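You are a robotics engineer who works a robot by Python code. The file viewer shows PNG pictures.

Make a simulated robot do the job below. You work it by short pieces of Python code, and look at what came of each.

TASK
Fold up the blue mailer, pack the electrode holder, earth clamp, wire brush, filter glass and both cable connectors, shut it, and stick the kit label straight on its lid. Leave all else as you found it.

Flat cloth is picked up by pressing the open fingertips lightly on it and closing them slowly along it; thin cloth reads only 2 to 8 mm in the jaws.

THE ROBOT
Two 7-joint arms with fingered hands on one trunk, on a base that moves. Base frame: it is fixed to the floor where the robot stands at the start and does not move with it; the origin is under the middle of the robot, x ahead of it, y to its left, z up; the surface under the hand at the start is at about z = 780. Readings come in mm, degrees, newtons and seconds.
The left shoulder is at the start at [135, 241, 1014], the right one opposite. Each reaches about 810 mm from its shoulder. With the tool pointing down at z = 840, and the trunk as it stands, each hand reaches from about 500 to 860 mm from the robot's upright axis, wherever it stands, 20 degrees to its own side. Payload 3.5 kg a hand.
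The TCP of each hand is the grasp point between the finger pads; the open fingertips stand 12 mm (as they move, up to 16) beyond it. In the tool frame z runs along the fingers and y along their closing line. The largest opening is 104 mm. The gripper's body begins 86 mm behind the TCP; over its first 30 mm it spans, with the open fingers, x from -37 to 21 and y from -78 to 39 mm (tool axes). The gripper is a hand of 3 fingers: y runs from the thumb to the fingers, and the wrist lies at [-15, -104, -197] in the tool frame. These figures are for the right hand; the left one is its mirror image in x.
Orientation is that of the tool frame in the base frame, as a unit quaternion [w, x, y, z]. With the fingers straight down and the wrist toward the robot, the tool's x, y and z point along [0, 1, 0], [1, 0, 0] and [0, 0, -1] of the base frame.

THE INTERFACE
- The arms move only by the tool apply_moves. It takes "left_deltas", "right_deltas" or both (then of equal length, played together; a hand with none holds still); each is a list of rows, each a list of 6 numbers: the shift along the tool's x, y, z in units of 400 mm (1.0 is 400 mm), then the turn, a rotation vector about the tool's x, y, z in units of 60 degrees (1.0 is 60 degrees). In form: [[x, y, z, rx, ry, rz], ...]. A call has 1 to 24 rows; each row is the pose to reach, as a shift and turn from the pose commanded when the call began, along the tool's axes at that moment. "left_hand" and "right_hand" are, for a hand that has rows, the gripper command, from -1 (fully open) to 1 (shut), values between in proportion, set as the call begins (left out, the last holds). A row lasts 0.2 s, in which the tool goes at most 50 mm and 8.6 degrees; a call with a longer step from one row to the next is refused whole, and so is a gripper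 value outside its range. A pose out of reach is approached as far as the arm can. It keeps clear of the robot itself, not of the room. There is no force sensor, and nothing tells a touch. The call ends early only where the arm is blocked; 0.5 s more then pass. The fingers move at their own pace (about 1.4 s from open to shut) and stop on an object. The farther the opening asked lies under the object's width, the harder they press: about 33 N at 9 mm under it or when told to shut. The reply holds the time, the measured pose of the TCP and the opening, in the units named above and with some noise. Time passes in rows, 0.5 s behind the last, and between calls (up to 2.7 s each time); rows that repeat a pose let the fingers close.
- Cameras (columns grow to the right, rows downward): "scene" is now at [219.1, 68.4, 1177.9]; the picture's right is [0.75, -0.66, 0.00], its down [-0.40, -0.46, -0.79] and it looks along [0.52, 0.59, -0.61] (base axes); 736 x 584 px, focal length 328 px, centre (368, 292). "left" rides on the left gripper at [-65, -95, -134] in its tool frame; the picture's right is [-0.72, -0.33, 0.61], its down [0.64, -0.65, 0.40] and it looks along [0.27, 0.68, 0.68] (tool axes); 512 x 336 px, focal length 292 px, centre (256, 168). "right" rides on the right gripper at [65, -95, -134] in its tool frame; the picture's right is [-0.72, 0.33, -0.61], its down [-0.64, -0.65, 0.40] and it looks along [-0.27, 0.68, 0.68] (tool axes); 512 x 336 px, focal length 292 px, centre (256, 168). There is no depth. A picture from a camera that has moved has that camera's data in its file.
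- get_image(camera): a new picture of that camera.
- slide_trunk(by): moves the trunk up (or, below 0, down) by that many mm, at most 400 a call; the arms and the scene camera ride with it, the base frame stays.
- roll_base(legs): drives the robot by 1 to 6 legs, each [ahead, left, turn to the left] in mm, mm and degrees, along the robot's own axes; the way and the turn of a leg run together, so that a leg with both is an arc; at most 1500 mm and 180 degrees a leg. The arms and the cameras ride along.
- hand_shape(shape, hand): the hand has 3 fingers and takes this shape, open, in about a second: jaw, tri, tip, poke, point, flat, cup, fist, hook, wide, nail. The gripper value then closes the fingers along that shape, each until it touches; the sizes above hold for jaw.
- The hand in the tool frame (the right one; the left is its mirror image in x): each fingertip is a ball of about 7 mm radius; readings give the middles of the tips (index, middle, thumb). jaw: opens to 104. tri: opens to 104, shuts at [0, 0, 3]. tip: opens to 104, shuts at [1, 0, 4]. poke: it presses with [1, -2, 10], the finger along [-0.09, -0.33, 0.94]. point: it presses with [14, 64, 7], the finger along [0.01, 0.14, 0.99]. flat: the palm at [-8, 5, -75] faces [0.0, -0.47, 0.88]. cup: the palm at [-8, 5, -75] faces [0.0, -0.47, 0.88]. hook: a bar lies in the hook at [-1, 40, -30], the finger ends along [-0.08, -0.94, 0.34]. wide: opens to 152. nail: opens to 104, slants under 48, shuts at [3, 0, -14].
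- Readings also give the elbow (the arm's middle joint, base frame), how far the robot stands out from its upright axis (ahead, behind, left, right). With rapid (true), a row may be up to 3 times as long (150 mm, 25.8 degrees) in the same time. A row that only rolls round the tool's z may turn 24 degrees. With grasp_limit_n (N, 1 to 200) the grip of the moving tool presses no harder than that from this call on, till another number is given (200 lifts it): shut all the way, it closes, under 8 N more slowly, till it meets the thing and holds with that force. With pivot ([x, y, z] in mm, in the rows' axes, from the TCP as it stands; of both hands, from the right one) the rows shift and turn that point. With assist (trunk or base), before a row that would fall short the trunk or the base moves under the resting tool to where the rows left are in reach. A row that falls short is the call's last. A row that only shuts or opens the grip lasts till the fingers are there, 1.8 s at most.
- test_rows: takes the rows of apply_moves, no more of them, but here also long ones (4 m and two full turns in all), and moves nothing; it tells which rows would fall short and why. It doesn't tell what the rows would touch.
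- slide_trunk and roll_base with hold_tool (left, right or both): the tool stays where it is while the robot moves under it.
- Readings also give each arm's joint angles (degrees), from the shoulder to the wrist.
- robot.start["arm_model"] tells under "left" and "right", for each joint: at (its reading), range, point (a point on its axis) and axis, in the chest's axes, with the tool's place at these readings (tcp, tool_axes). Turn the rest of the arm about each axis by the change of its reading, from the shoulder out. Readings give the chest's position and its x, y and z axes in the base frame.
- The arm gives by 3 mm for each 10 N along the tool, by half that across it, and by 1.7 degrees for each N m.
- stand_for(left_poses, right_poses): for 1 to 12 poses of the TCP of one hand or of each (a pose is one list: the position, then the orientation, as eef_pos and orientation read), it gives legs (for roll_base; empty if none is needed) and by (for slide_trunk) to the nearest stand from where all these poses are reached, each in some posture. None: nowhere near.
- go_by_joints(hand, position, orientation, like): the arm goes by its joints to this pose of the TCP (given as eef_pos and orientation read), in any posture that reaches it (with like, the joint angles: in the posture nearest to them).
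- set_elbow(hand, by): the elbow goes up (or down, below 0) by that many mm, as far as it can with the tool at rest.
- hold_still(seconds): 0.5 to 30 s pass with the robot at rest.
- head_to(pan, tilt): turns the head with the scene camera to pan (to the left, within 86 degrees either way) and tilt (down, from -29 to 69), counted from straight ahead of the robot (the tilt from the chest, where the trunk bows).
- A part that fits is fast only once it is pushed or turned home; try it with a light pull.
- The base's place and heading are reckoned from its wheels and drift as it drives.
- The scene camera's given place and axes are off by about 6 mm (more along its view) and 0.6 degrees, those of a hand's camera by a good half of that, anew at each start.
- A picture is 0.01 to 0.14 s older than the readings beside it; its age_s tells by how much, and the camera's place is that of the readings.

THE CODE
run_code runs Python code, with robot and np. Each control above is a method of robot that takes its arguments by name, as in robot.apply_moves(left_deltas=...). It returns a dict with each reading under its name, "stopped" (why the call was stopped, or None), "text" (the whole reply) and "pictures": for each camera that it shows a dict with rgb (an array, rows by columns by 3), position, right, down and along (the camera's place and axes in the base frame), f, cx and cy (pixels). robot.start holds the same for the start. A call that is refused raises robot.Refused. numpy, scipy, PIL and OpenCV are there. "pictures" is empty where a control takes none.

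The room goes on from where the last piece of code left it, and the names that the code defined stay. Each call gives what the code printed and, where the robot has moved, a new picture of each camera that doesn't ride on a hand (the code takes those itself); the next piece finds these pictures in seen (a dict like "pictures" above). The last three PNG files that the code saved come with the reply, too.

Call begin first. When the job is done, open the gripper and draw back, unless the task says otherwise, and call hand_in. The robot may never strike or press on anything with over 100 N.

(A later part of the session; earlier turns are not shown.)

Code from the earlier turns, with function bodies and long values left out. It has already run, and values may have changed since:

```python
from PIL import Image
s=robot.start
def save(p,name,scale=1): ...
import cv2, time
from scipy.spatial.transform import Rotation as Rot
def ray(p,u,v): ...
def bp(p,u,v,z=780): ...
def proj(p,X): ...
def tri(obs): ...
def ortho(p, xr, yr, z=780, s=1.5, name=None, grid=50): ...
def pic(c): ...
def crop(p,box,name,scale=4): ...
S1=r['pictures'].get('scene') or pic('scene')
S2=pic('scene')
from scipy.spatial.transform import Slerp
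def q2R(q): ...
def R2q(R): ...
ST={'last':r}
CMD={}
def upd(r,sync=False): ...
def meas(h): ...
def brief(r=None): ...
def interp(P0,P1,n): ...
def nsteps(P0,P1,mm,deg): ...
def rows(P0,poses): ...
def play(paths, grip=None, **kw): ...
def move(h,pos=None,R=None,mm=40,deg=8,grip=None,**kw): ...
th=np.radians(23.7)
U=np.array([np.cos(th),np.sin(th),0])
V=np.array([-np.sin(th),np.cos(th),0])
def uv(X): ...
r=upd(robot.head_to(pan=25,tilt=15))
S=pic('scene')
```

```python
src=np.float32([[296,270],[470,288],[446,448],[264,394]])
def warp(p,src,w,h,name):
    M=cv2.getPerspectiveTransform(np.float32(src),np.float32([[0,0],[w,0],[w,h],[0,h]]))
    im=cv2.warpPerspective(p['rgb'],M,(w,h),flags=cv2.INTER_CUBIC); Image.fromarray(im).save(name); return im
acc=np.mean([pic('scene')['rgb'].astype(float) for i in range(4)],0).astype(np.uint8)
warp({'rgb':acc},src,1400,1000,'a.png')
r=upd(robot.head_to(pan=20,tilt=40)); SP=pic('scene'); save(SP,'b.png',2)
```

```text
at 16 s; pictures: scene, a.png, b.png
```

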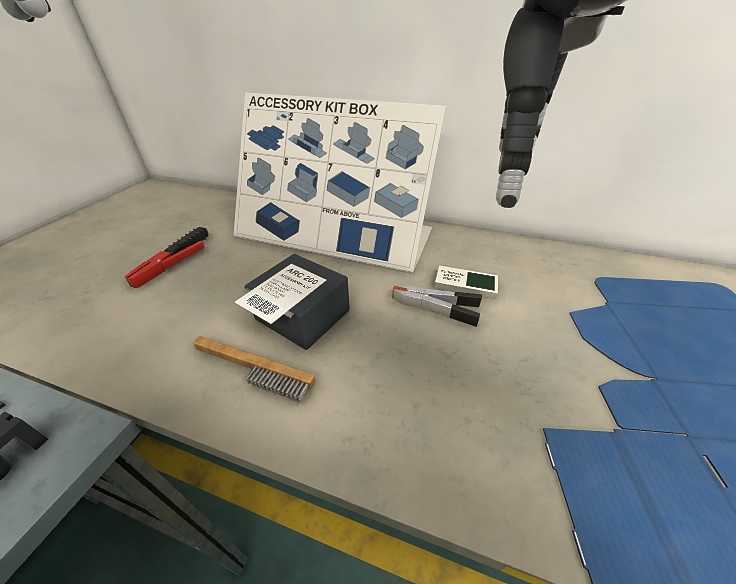

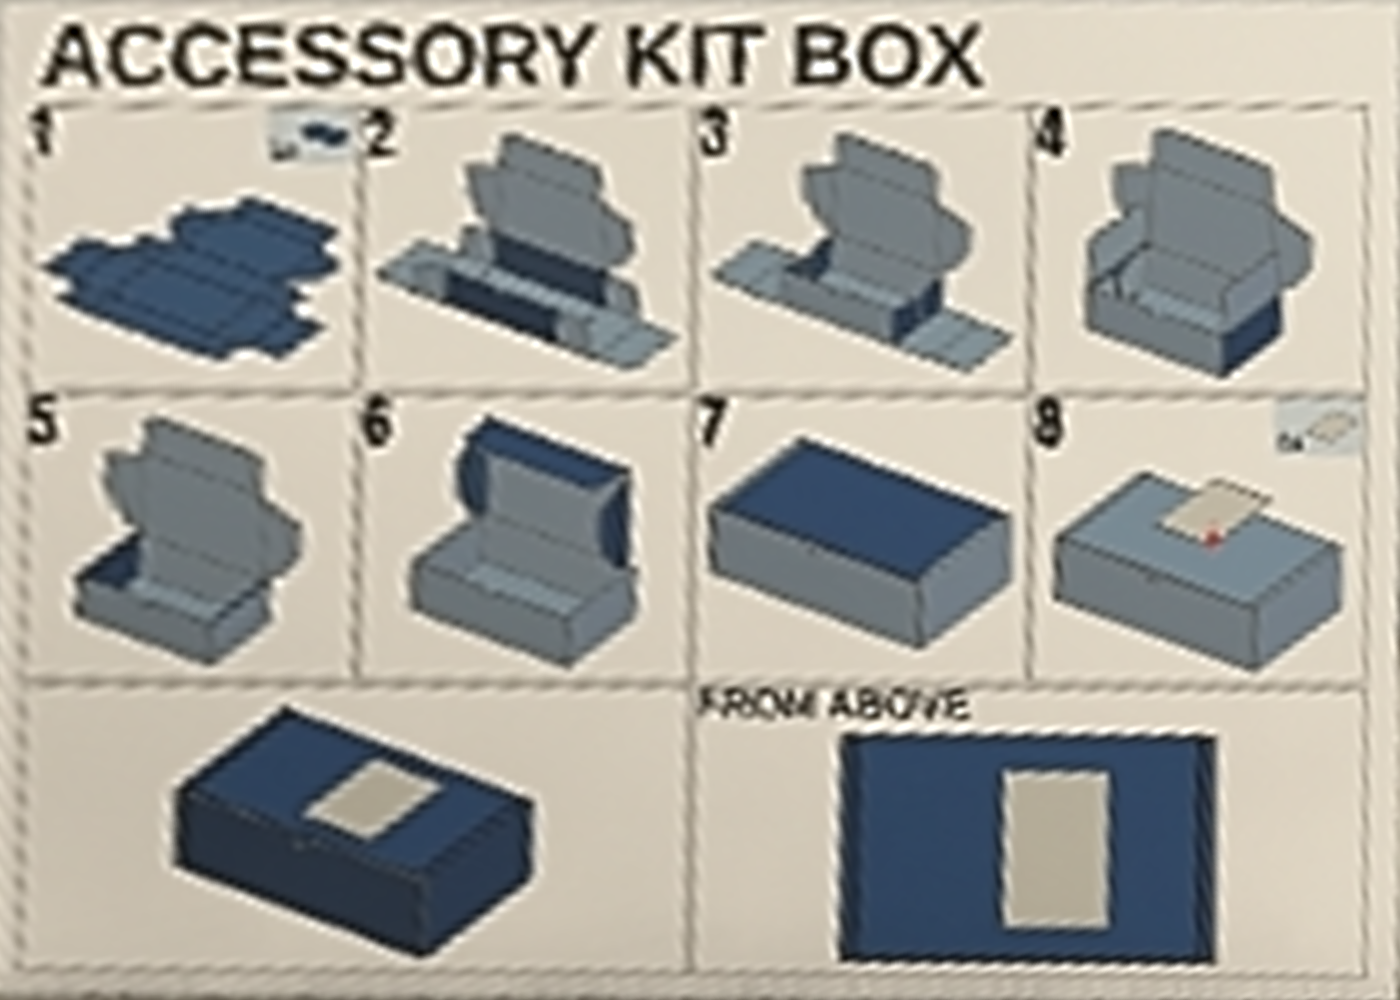

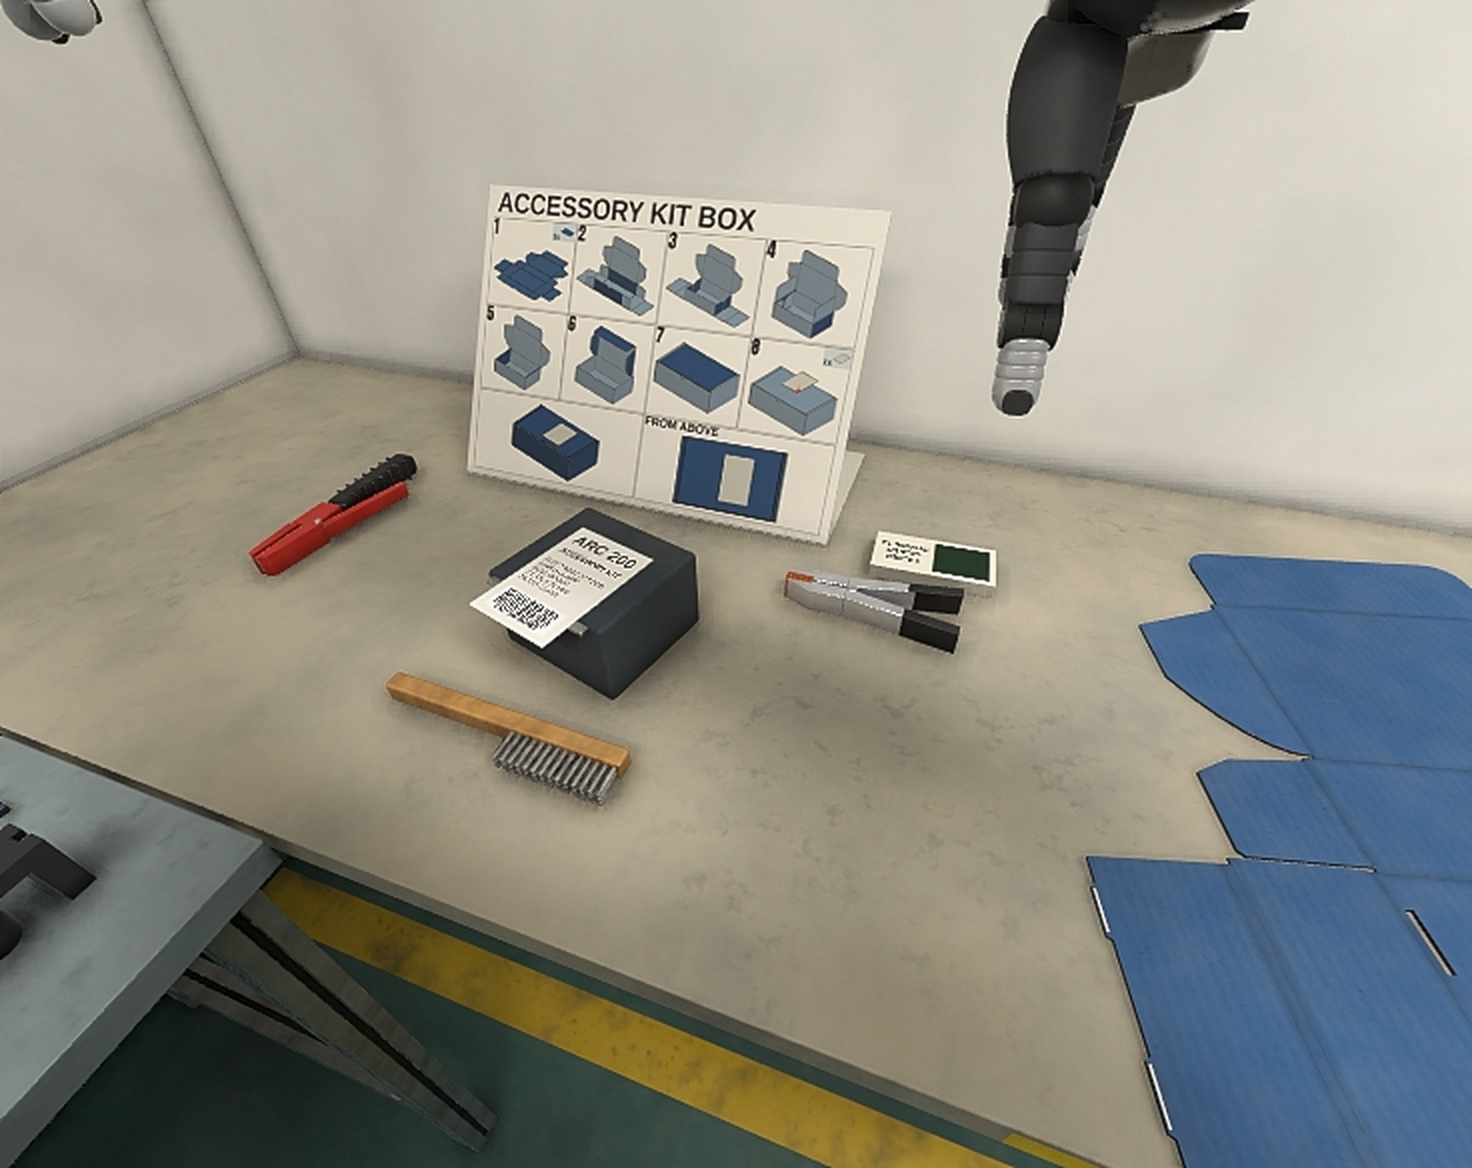

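```python
def basepose():
    x,y,h=ST['last']['robot x, y, heading']; return np.array([x,y,0.]),np.radians(h)
def drive_to(x,y,hd,**kw):
    b,h=basepose(); d=np.array([x,y])-b[:2]
    a=d@[np.cos(h),np.sin(h)]; l=d@[-np.sin(h),np.cos(h)]
    legs=[]
    if np.hypot(a,l)>2: legs.append([float(a),float(l),0])
    if abs(hd-np.degrees(h))>0.3: legs.append([0,0,float(hd-np.degrees(h))])
    r=upd(robot.roll_base(legs=legs,**kw),True)
    if r['stopped']: print('BASE STOP',r['stopped'])
    return r
def Rz(d): return Rot.from_euler('z',d,degrees=True).as_matrix()
RD=np.array([[0,1,0],[1,0,0],[0,0,-1.]]).T
b,h=basepose(); Rb=Rz(np.degrees(h))
r=move('right',b+Rb@[420,-330,0]+[0,0,1150],Rb@RD); brief()
P=150*U-110*V
r=drive_to(P[0],P[1],30); 
r=upd(robot.slide_trunk(by=200),True); brief(); print(r['chest position'],r['chest axes'])
r=upd(robot.head_to(pan=8,tilt=50)); S=pic('scene'); save(S,'a.png',2); print(S['position'])
ortho(S,(300,1100),(-150,650),z=782,s=1.6,name='o.png')
```

```text
t=18.8 stop=None base=[-31.8, 400.9, 23.4]
 left: [168.7, 848.9, 1179.1] q=[-0.001, 0.549, 0.836, -0.001] w=103.4 jaw j=[23.9, 117.7, 58.5, 105.5, 119.6, -104.3, 39.7] el=[-107.3, 907.0, 1179.0]
 right: [485.1, 265.0, 1151.2] q=[-0.001, 0.549, 0.836, 0.001] w=104.0 jaw j=[153.5, 64.8, -69.5, 106.1, 101.9, -115.3, 44.7] el=[377.2, 32.5, 1130.6]
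t=25.5 stop=None base=[182.0, -51.4, 29.6]
 left: [335.4, 415.9, 1378.1] q=[-0.002, 0.502, 0.865, -0.003] w=103.4 jaw j=[14.0, 129.3, 37.5, 98.3, 123.5, -86.7, 29.6] el=[3.4, 379.3, 1424.0]
 right: [712.1, -129.9, 1350.2] q=[-0.002, 0.502, 0.865, -0.002] w=104.0 jaw j=[126.5, 56.5, -59.2, 95.9, 88.6, -115.3, 38.0] el=[607.2, -361.9, 1322.3]
[218.7, -31.6, 1220.5] [[0.8625, 0.4926, -0.1161], [-0.4959, 0.8684, 0.0], [0.1008, 0.0576, 0.9932]]
[ 300.9   28.7 1366.5]
at 27 s; pictures: scene, a.png, o.png
```

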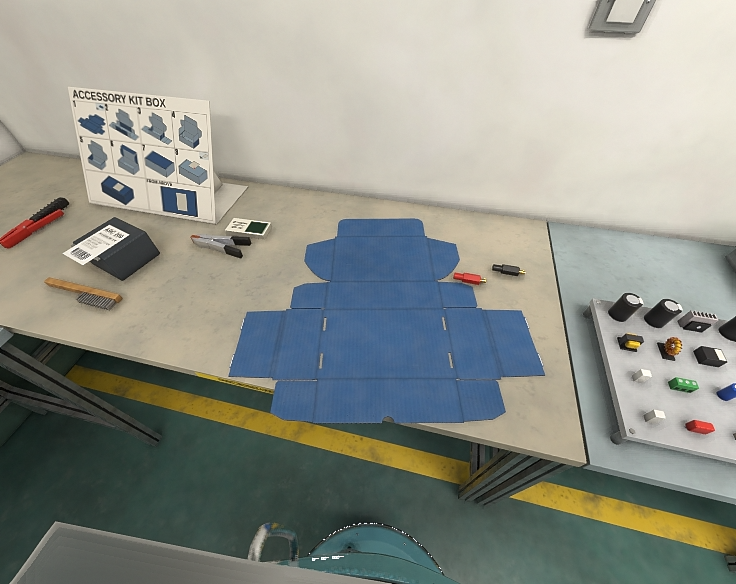

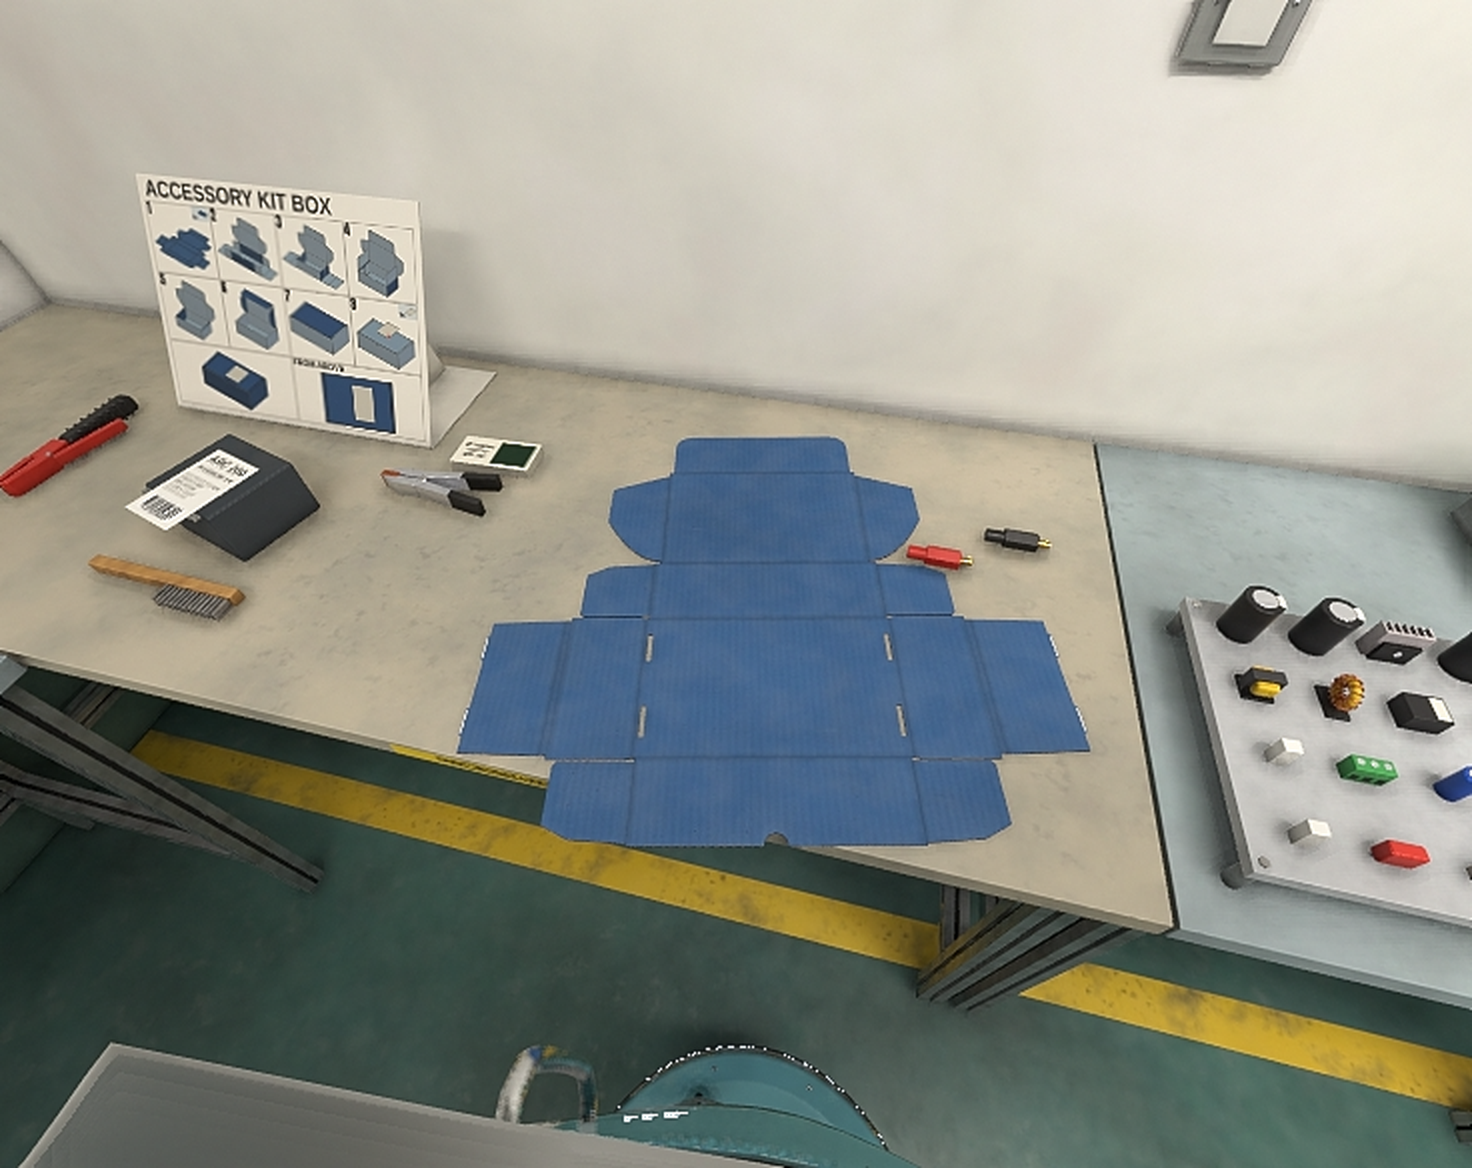

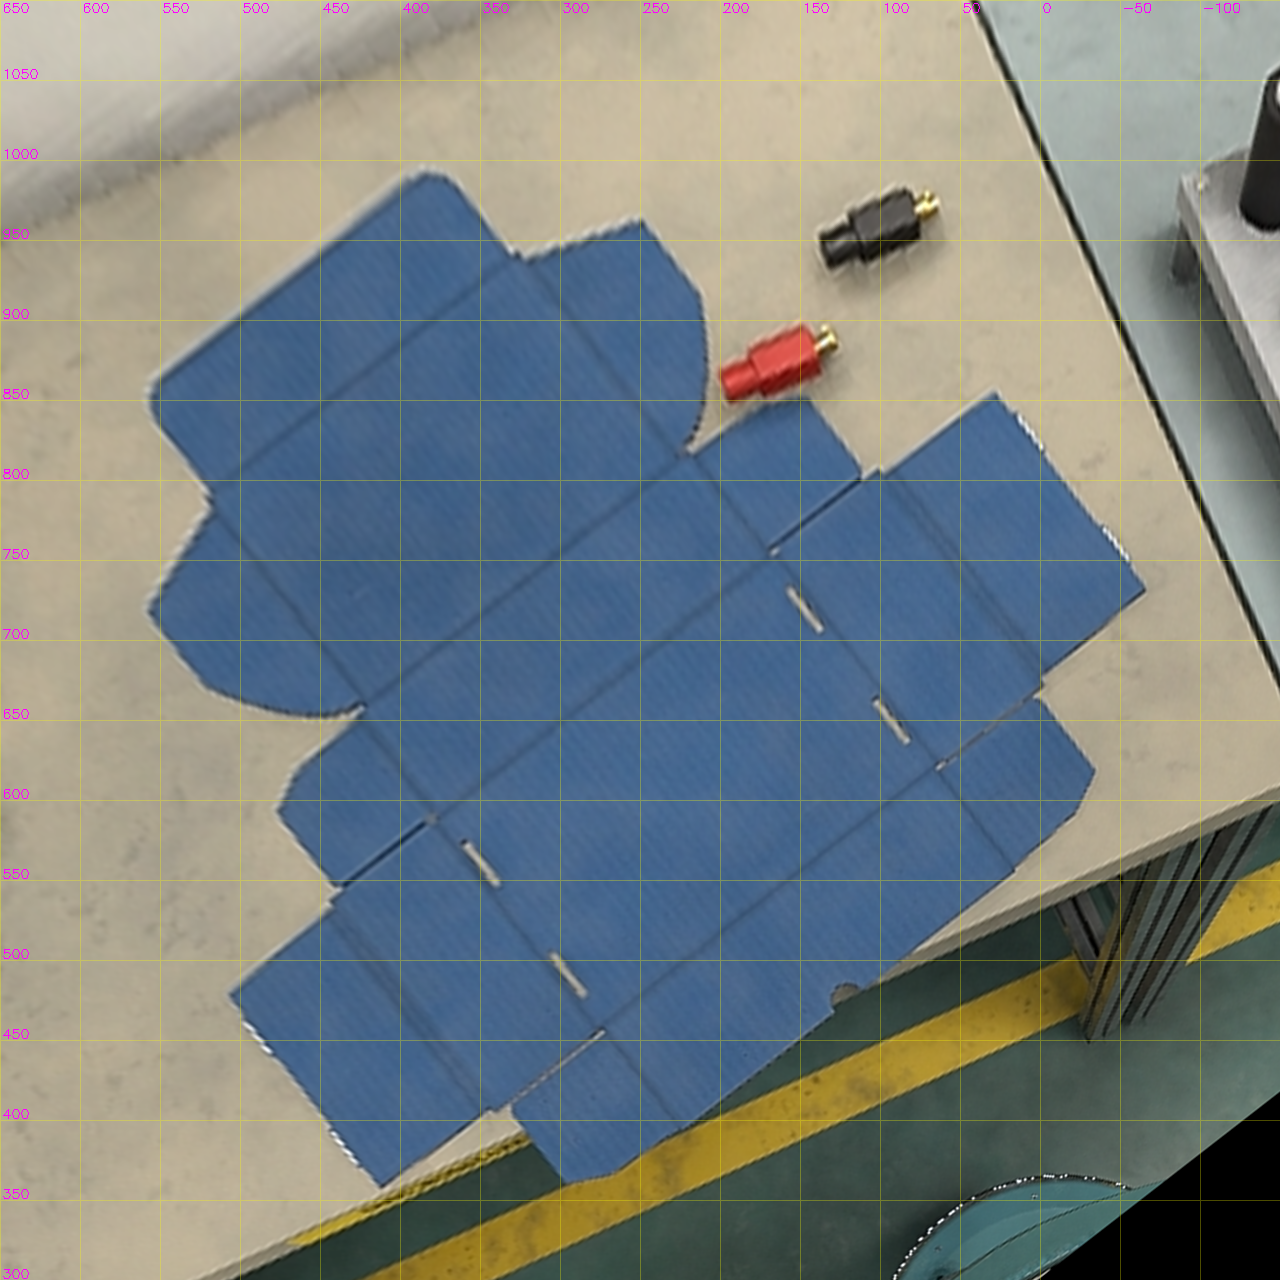

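```python
BX={'o':np.array([605,221.5,780.]),'th':38.2}
def B(a,b=None,z=None):
    if b is None: a,b,z=a
    return BX['o']+Rz(BX['th'])@np.array([a,b,z],float)
def Bi(X): return Rz(BX['th']).T@(np.asarray(X,float)-BX['o'])
def camB(p):
    R=Rz(BX['th']).T; q=dict(p); q['position']=Bi(p['position'])
    for k in('right','down','along'): q[k]=R@np.array(p[k])
    return q
r=upd(robot.slide_trunk(by=-200),True); brief()
r=upd(robot.head_to(pan=8,tilt=50)); S=pic('scene'); save(S,'a.png',2); print(S['position'])
ortho(camB(S),(-200,450),(-340,340),z=2,s=2,name='o.png')
```

```text
t=29.6 stop=None base=[181.9, -51.5, 29.6]
 left: [335.5, 416.8, 1180.5] q=[0.0, 0.502, 0.865, 0.001] w=103.4 jaw j=[38.8, 124.7, 36.7, 105.9, 126.2, -94.5, 33.6] el=[26.1, 407.1, 1200.5]
 right: [711.2, -128.8, 1151.6] q=[0.001, 0.502, 0.865, 0.0] w=104.0 jaw j=[153.2, 64.8, -69.7, 106.5, 101.8, -115.1, 44.9] el=[632.2, -371.0, 1131.5]
[ 382.    75.  1162.6]
at 31 s; pictures: scene, a.png, o.png
```

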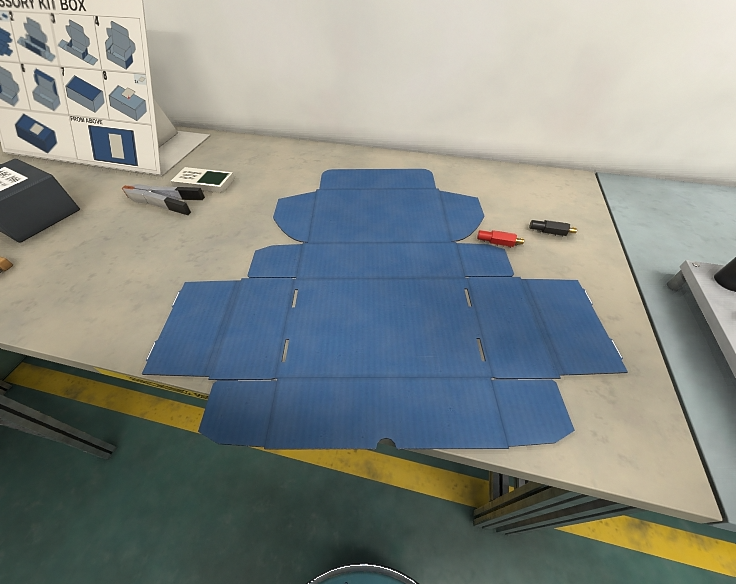

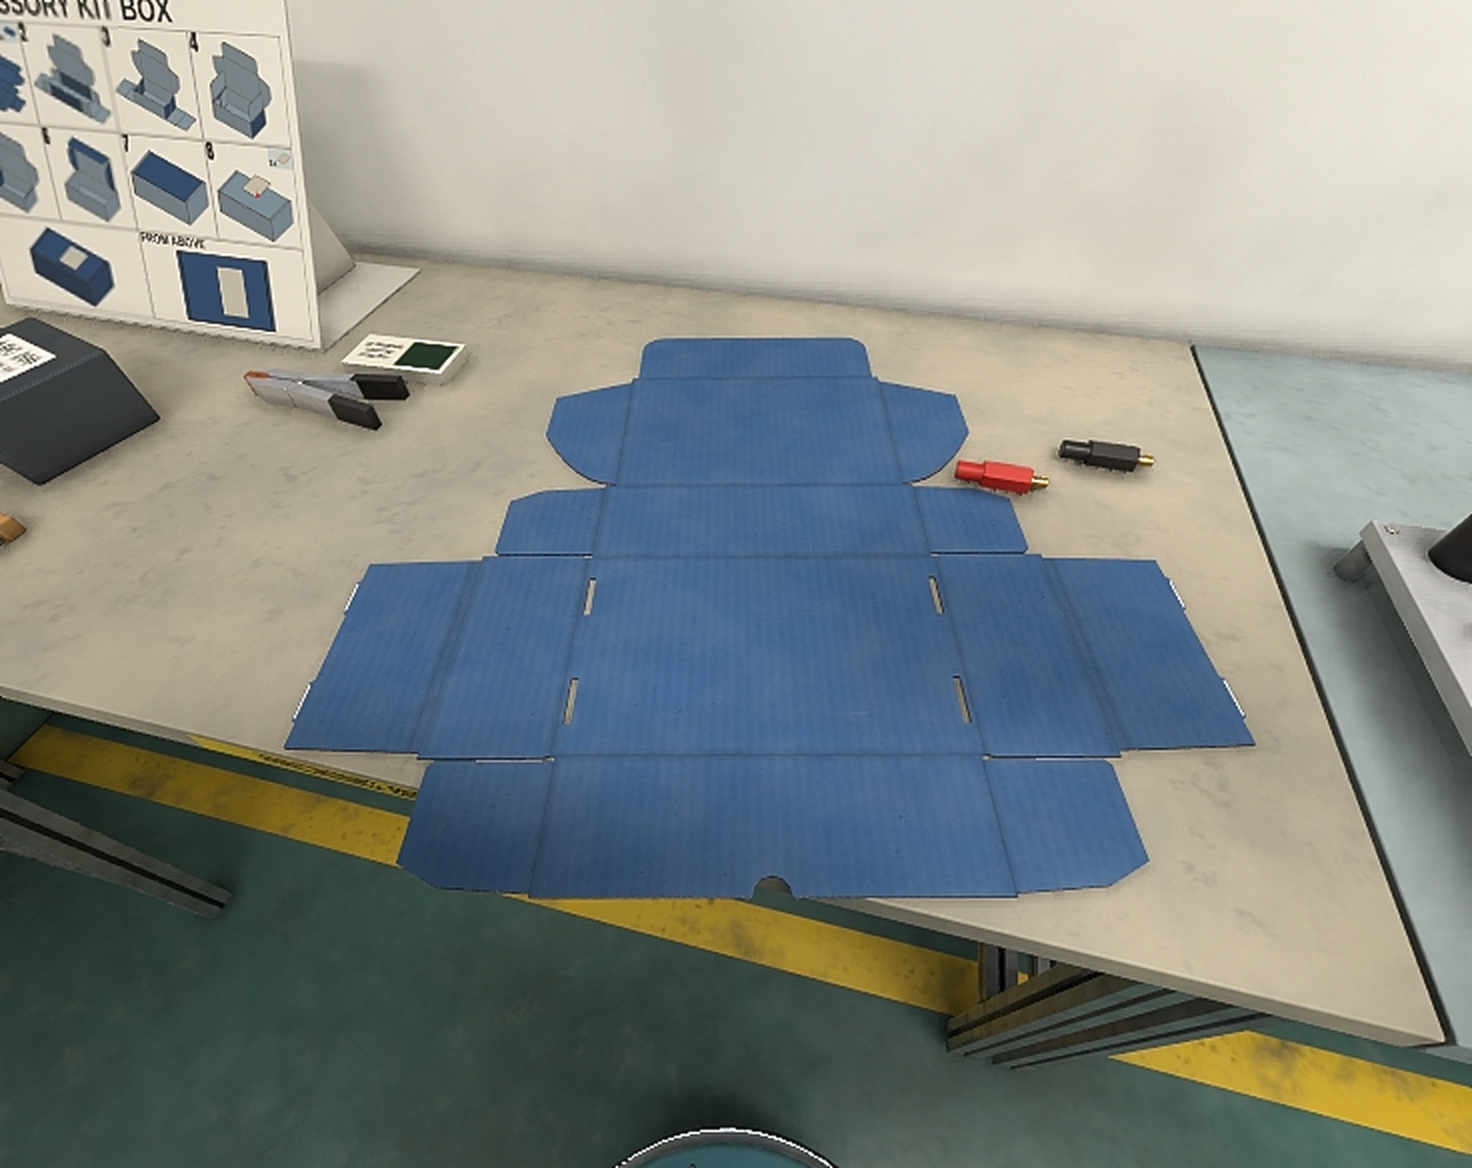

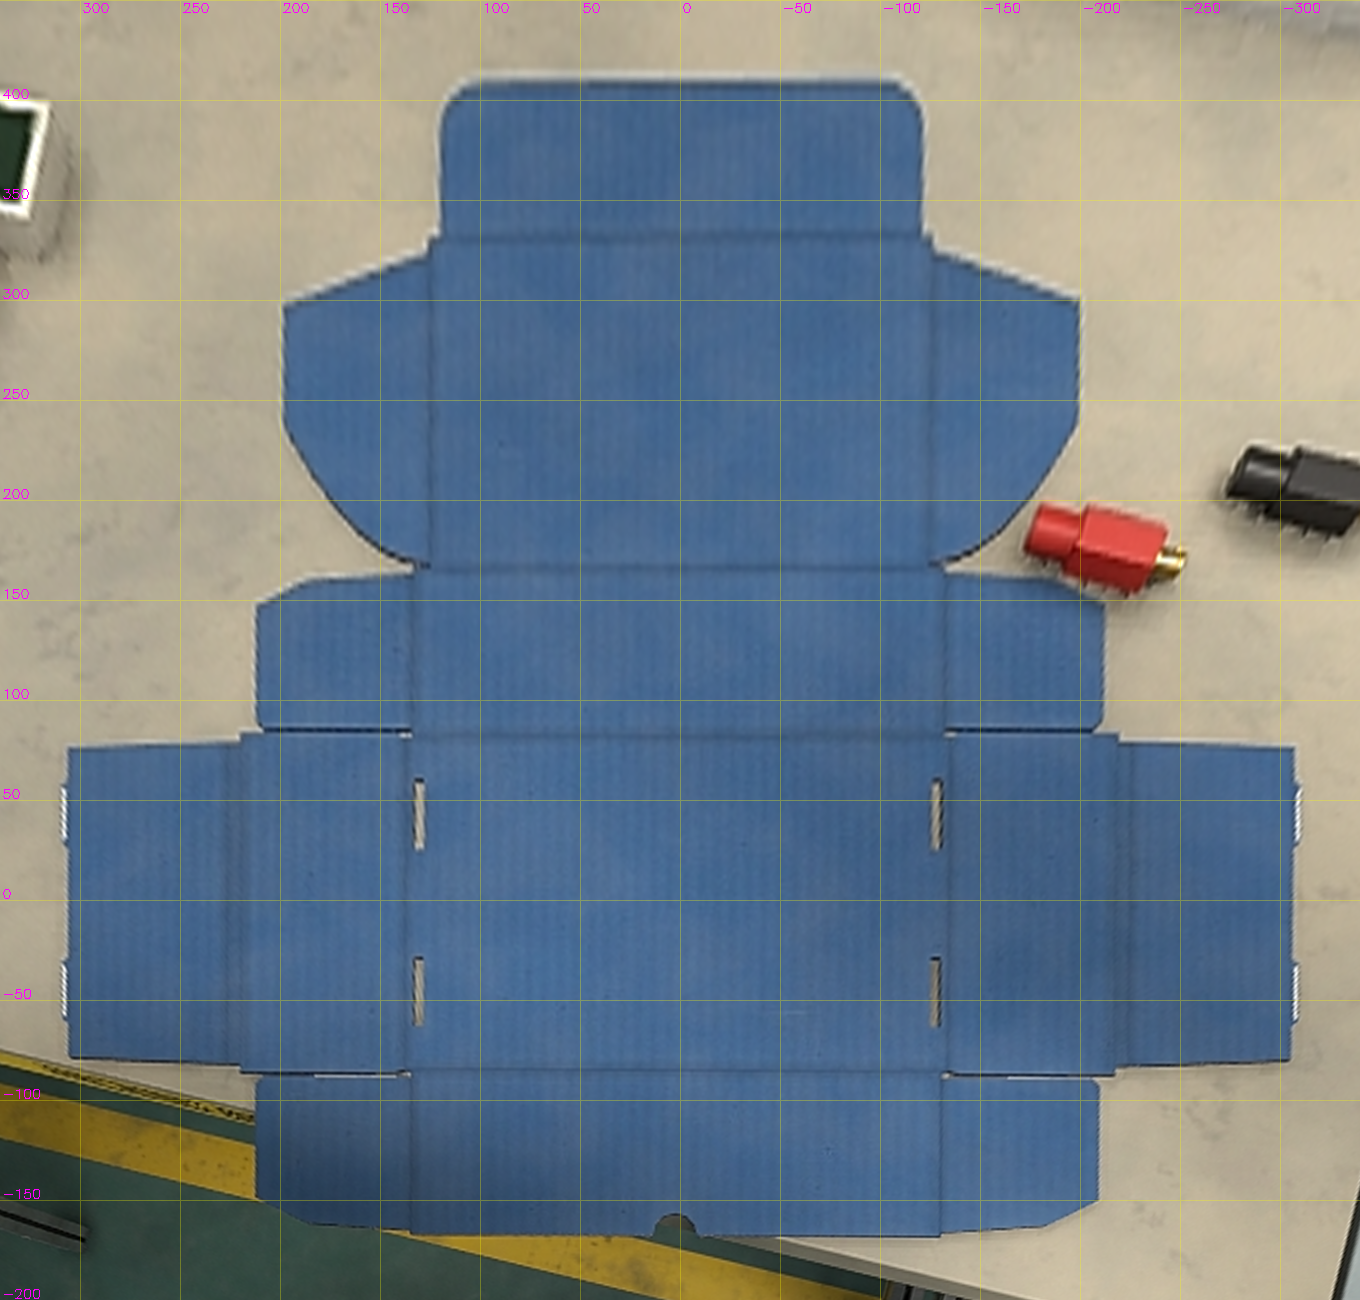

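```python
b,h=basepose(); Rb=Rz(np.degrees(h))
# right hand in front of the camera, seen from its side
Rr=Rb@Rz(75)@RD
r=move('right',b+Rb@[540,-20,0]+[0,0,1020],Rr); brief()
r=upd(robot.head_to(pan=-5,tilt=15))
ims=[]
for sh,g in [('jaw',-1),('jaw',1),('nail',-1),('nail',0.3),('nail',1),('poke',None),('point',None),('flat',None)]:
    if ST['last']['right_shape']!=sh: r=upd(robot.hand_shape(shape=sh,hand='right'))
    if g is not None: r=play({'right':[CMD['right']]*2},{'right':g})
    r=upd(robot.hold_still(seconds=1))
    print(sh,g,r['right_fingertips'],r['right_gripper_width'])
    p=pic('scene'); c=proj(p,CMD['right'][0]+[0,0,50]).astype(int)
    ims.append(cv2.resize(p['rgb'][max(0,c[1]-110):max(0,c[1]-110)+220,c[0]-110:c[0]+110],None,fx=1.9,fy=1.9,interpolation=cv2.INTER_CUBIC))
Image.fromarray(np.vstack([np.hstack(ims[:4]),np.hstack(ims[4:])])).save('a.png')
```

```text
t=33.1 stop=None base=[182.0, -51.5, 29.6]
 left: [335.6, 417.0, 1180.1] q=[0.0, 0.502, 0.865, 0.0] w=103.4 jaw j=[38.9, 125.0, 36.9, 105.3, 126.4, -94.9, 33.3] el=[20.1, 407.4, 1197.1]
 right: [661.1, 197.3, 1020.1] q=[-0.002, -0.128, 0.992, -0.002] w=104.0 jaw j=[122.8, 25.4, -70.8, 87.9, 107.7, -78.6, -6.6] el=[709.0, -152.2, 1091.0]
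jaw -1 [[6.0, 59.2, 3.0], [-11.3, 59.2, 3.8], [-0.3, -59.2, 2.5]] 104.0
jaw 1 [[5.5, 0.7, 2.5], [-11.5, -0.6, 1.1], [-2.1, 0.6, 0.3]] 0.1
nail -1 [[-0.2, 59.0, 1.6], [-9.1, -4.2, -46.8], [0.0, -59.0, 0.5]] 97.4
nail 0.3 [[1.0, 26.2, -13.7], [-9.1, -4.2, -46.8], [0.9, -25.4, -15.4]] 37.1
nail 1 [[3.9, 3.2, -13.4], [-8.3, -3.9, -55.7], [2.1, -6.0, -14.9]] 0.0
poke None [[2.4, 0.1, 3.2], [-9.0, -3.9, -47.1], [5.4, -3.3, -40.6]] 0.0
point None [[13.7, 62.9, -0.3], [-10.1, -7.5, -57.2], [17.2, 31.2, -27.0]] 0.0
flat None [[12.2, 98.0, -24.7], [-10.9, 105.9, -19.4], [40.0, 56.7, -47.5]] 0.0
at 60 s; pictures: scene, a.png
```

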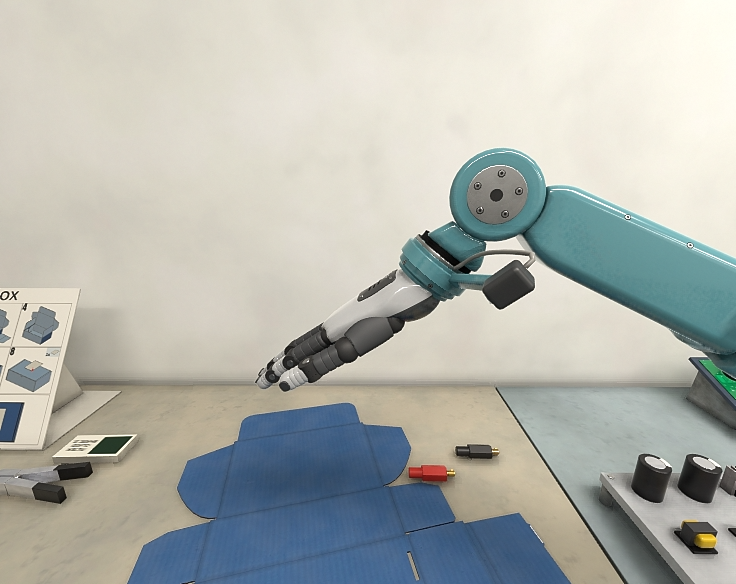

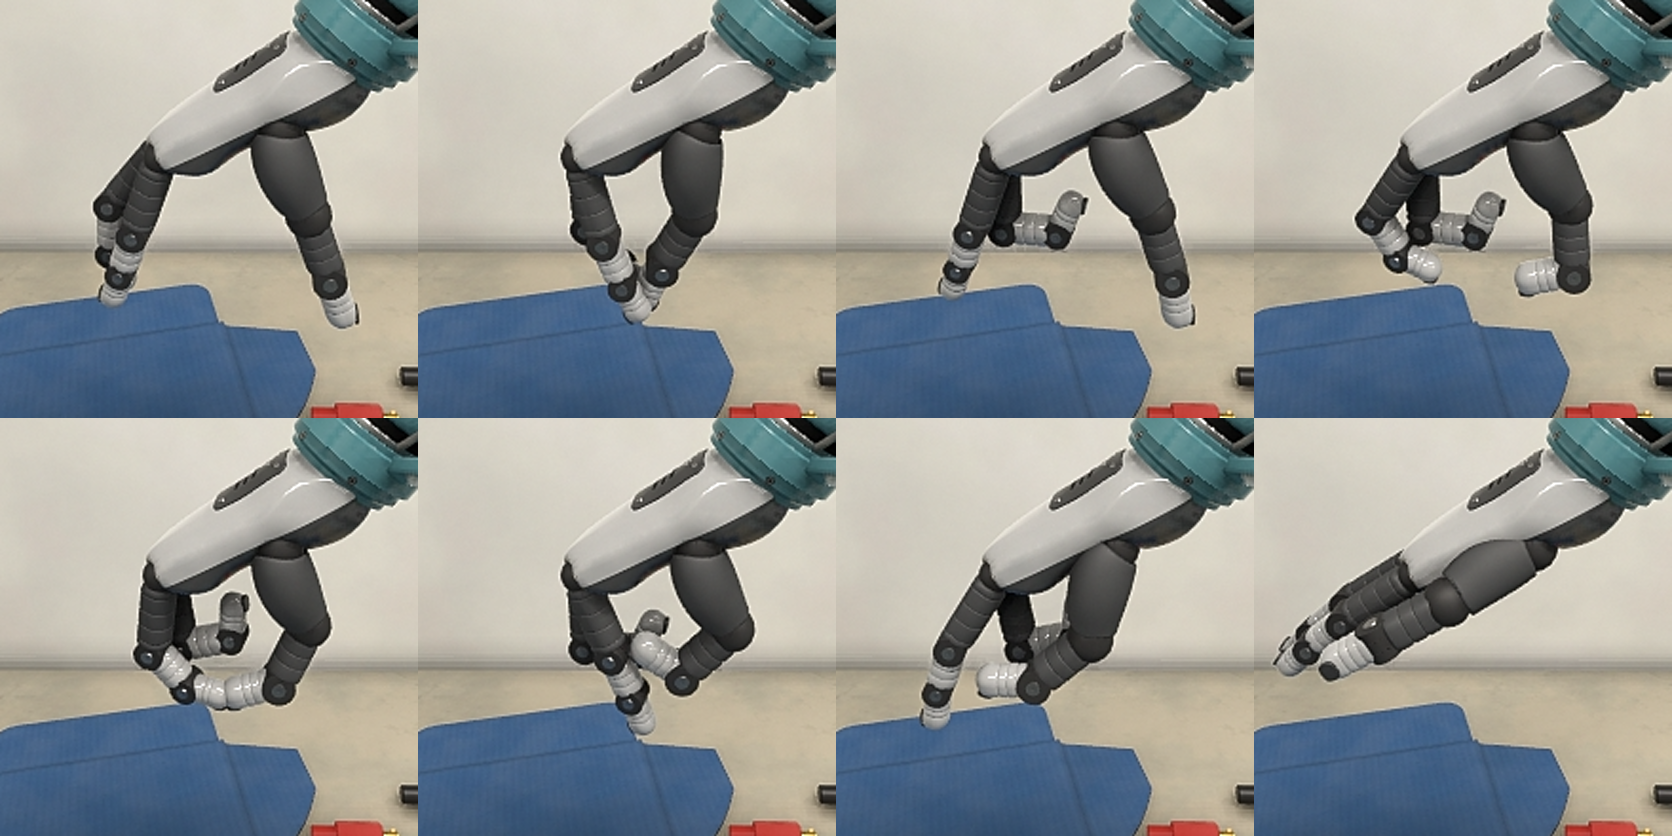

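```python
from scipy.optimize import least_squares
AM=robot.start['arm_model']
def rotm(ax,a):
    x,y,z=ax;K=np.array([[0,-z,y],[z,0,-x],[-y,x,0]]);return np.eye(3)+np.sin(a)*K+(1-np.cos(a))*K@K
_M={h:dict(at=np.array(AM[h]['at']),pt=np.array(AM[h]['point']),ax=np.array([np.array(a)/np.linalg.norm(a) for a in AM[h]['axis']]),tcp=np.array(AM[h]['tcp']),R=Rot.from_matrix(np.array(AM[h]['tool_axes']).T).as_matrix(),rng=np.array(AM[h]['range'])) for h in AM}
def fk_c(h,q,full=False):
    m=_M[h];R=np.eye(3);t=np.zeros(3);pts=[];axs=[]
    for i in range(7):
        pts.append(R@m['pt'][i]+t);axs.append(R@m['ax'][i])
        Ri=rotm(m['ax'][i],np.radians(q[i]-m['at'][i])); ti=m['pt'][i]-Ri@m['pt'][i]
        t=R@ti+t;R=R@Ri
    if full: return R@m['tcp']+t,R@m['R'],np.array(pts),np.array(axs)
    return R@m['tcp']+t,R@m['R']
def chest():
    r=ST['last'];return np.array(r['chest position']),np.array(r['chest axes']).T
def chest_at(x,y,hd,z):
    pitch=np.interp(z,[905,1020.6,1220.5,1330],[25.6,18.73,6.67,0]); fw=np.interp(z,[905,1020.6,1220.5,1330],[152,113.4,41.7,0])
    R=Rz(hd); return np.array([x,y,z])+R@[fw,0,0], R@Rot.from_euler('y',pitch,degrees=True).as_matrix()
def fk(h,q,ch=None):
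    c,C=ch or chest(); p,R,pts,_=fk_c(h,q,True); return c+C@p,C@R,c+pts@C.T
def ik(h,pos,R,q0,ch=None,iters=60,margin=2):
    c,C=ch or chest(); pt=C.T@(np.asarray(pos)-c);Rt=C.T@R; q=np.array(q0,float); lo,hi=_M[h]['rng'].T; lo=lo+margin;hi=hi-margin
    q=np.clip(q,lo,hi)
    for it in range(iters):
        p,Rr,pts,axs=fk_c(h,q,True)
        e=np.r_[pt-p,200*Rot.from_matrix(Rt@Rr.T).as_rotvec()]
        if np.linalg.norm(e)<0.3: break
        J=np.vstack([np.cross(axs,p-pts).T,200*axs.T])
        w=np.ones(7)
        for k in range(3):
            Jw=J*w; dq=w*(Jw.T@np.linalg.solve(Jw@Jw.T+100*np.eye(6),e))
            bad=((q<=lo)&(dq<0))|((q>=hi)&(dq>0))
            if not bad.any(): break
            w[bad]=0
        dq=np.degrees(dq); dq*=min(1,20/max(1e-9,np.abs(dq).max())); q=np.clip(q+dq,lo,hi)
    return q,np.linalg.norm(e)
_rs=np.random.RandomState(0)
def ik_all(h,pos,R,ch=None,n=12):
    lo,hi=_M[h]['rng'].T; out=[]
    for i in range(n):
        q0=np.array([60,40,0,80,0,-30,0])+_rs.uniform(-1,1,7)*[70,45,80,40,140,70,120]
        q,e=ik(h,pos,R,q0,ch,40)
        if e<1: out.append((np.min(np.minimum(q-lo,hi-q)),q))
    out.sort(key=lambda t:-t[0]); return out
def joints(h): return np.array(ST['last'][h+'_joint angles'])
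for h in('left','right'):
    p,R,pts=fk(h,joints(h)); print(p-meas(h)[0],np.degrees(Rot.from_matrix(R.T@meas(h)[1]).magnitude()), pts.round())
# reach map of the right hand, tool down / tilted, robot at origin
def tool(yaw,tilt=0,roll=0):
    # yaw: direction of tool y; tilt>0: fingers point forward (toward tool y); roll about that heading
    return Rz(yaw)@Rot.from_euler('x',roll,degrees=True).as_matrix()@Rot.from_euler('y',-tilt,degrees=True).as_matrix()@RD
for zc in (1020,1150):
  ch=chest_at(0,0,0,zc)
  for tilt in(0,30,60):
    print('chest',zc,'tilt',tilt)
    for yaw in(-45,0,45,90,135):
        print(yaw,[ (int(s[0][0]) if (s:=ik_all('right',[x,-50,790],tool(yaw,tilt),ch,5)) else None) for x in (350,450,550,650,750)])
```

```text
[-0.18869396 -0.25006327  0.67350124] 0.20522707002580726 [[ 212.  165. 1015.]
 [ 178.  223. 1015.]
 [ 126.  278. 1063.]
 [  23.  408. 1197.]
 [  84.  410. 1269.]
 [ 235.  377. 1377.]
 [ 264.  393. 1333.]]
[-0.17073049 -0.27631641 -0.70303863] 0.08020011660554267 [[ 384. -137. 1015.]
 [ 417. -195. 1015.]
 [ 505. -189. 1034.]
 [ 706. -151. 1092.]
 [ 724.  -70. 1136.]
 [ 702.  100. 1216.]
 [ 694.  132. 1172.]]
chest 1020 tilt 0
-45 [None, 15, None, 4, None]
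0 [None, 7, 5, 10, 26]
45 [None, 9, 22, 44, 26]
90 [3, 2, 51, 18, None]
135 [16, 12, 30, None, None]
chest 1020 tilt 30
-45 [3, 2, 2, 5, 2]
0 [None, None, 15, 31, 36]
45 [None, None, 18, 42, 50]
90 [4, 26, 50, 35, None]
135 [4, 25, 8, None, None]
chest 1020 tilt 60
-45 [7, 2, 8, 6, None]
0 [9, 12, 2, 40, 35]
45 [None, 8, 25, 47, 52]
90 [18, 38, 37, 25, None]
135 [18, 15, None, None, None]
chest 1150 tilt 0
-45 [4, 17, 7, 11, None]
0 [11, 22, 34, 17, None]
45 [9, 27, 41, 27, None]
90 [21, 41, 45, None, None]
135 [40, 13, None, None, None]
chest 1150 tilt 30
-45 [6, 6, 10, 4, None]
0 [15, 24, 31, 40, 25]
45 [9, 24, 44, 52, None]
90 [30, 52, 32, None, None]
135 [30, 21, None, None, None]
chest 1150 tilt 60
-45 [7, 4, 3, None, None]
0 [30, 31, 40, 26, None]
45 [30, 34, 55, 46, None]
90 [19, 48, None, None, None]
135 [14, None, None, None, None]
at 60 s; pictures: none, as the robot has not moved
```

```python
r=upd(robot.hand_shape(shape='jaw',hand='right'))
P=B(-570,0,0); r=drive_to(P[0],P[1],BX['th']); r=upd(robot.slide_trunk(by=90),True); brief(); print(r['chest position'],r['trunk travel left (down, up)'])
def T(yaw,tilt=0,roll=0): return Rz(BX['th'])@tool(yaw,tilt,roll)
def look(name='a.png',scale=2,box=None):
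    p=pic('scene')
    if box: crop(p,box,name,scale)
    else: save(p,name,scale)
    return p
r=upd(robot.head_to(pan=0,tilt=45))
r=move('right',B(30,-40,200),T(80)); brief()
S=look()
ortho(camB(S),(-200,450),(-340,340),z=2,s=1.6,name='o.png')
```

```text
t=64.4 stop=None base=[154.8, -131.8, 38.3]
 left: [239.2, 354.2, 1268.5] q=[0.0, 0.436, 0.9, -0.001] w=103.4 jaw j=[28.2, 128.5, 33.7, 102.3, 126.1, -88.7, 30.2] el=[-82.2, 275.7, 1304.4]
 right: [595.6, 185.8, 1108.4] q=[-0.003, -0.199, 0.98, -0.001] w=100.7 jaw j=[102.4, 14.0, -47.1, 77.3, 88.2, -95.6, -11.6] el=[649.7, -117.2, 1125.2]
[218.9, -84.7, 1110.9] [-205.0, 549.0]
t=67.0 stop=None base=[154.7, -131.9, 38.3]
 left: [238.6, 352.3, 1269.8] q=[0.0, 0.436, 0.9, 0.0] w=103.4 jaw j=[28.3, 128.5, 33.7, 102.2, 126.2, -88.8, 30.2] el=[-82.5, 273.1, 1305.2]
 right: [653.1, 208.5, 980.5] q=[0.002, -0.245, 0.969, 0.003] w=100.7 jaw j=[89.8, 14.7, -49.8, 68.2, 83.8, -87.0, -33.2] el=[647.5, -120.0, 1058.9]
at 67 s; pictures: scene, a.png, o.png
```

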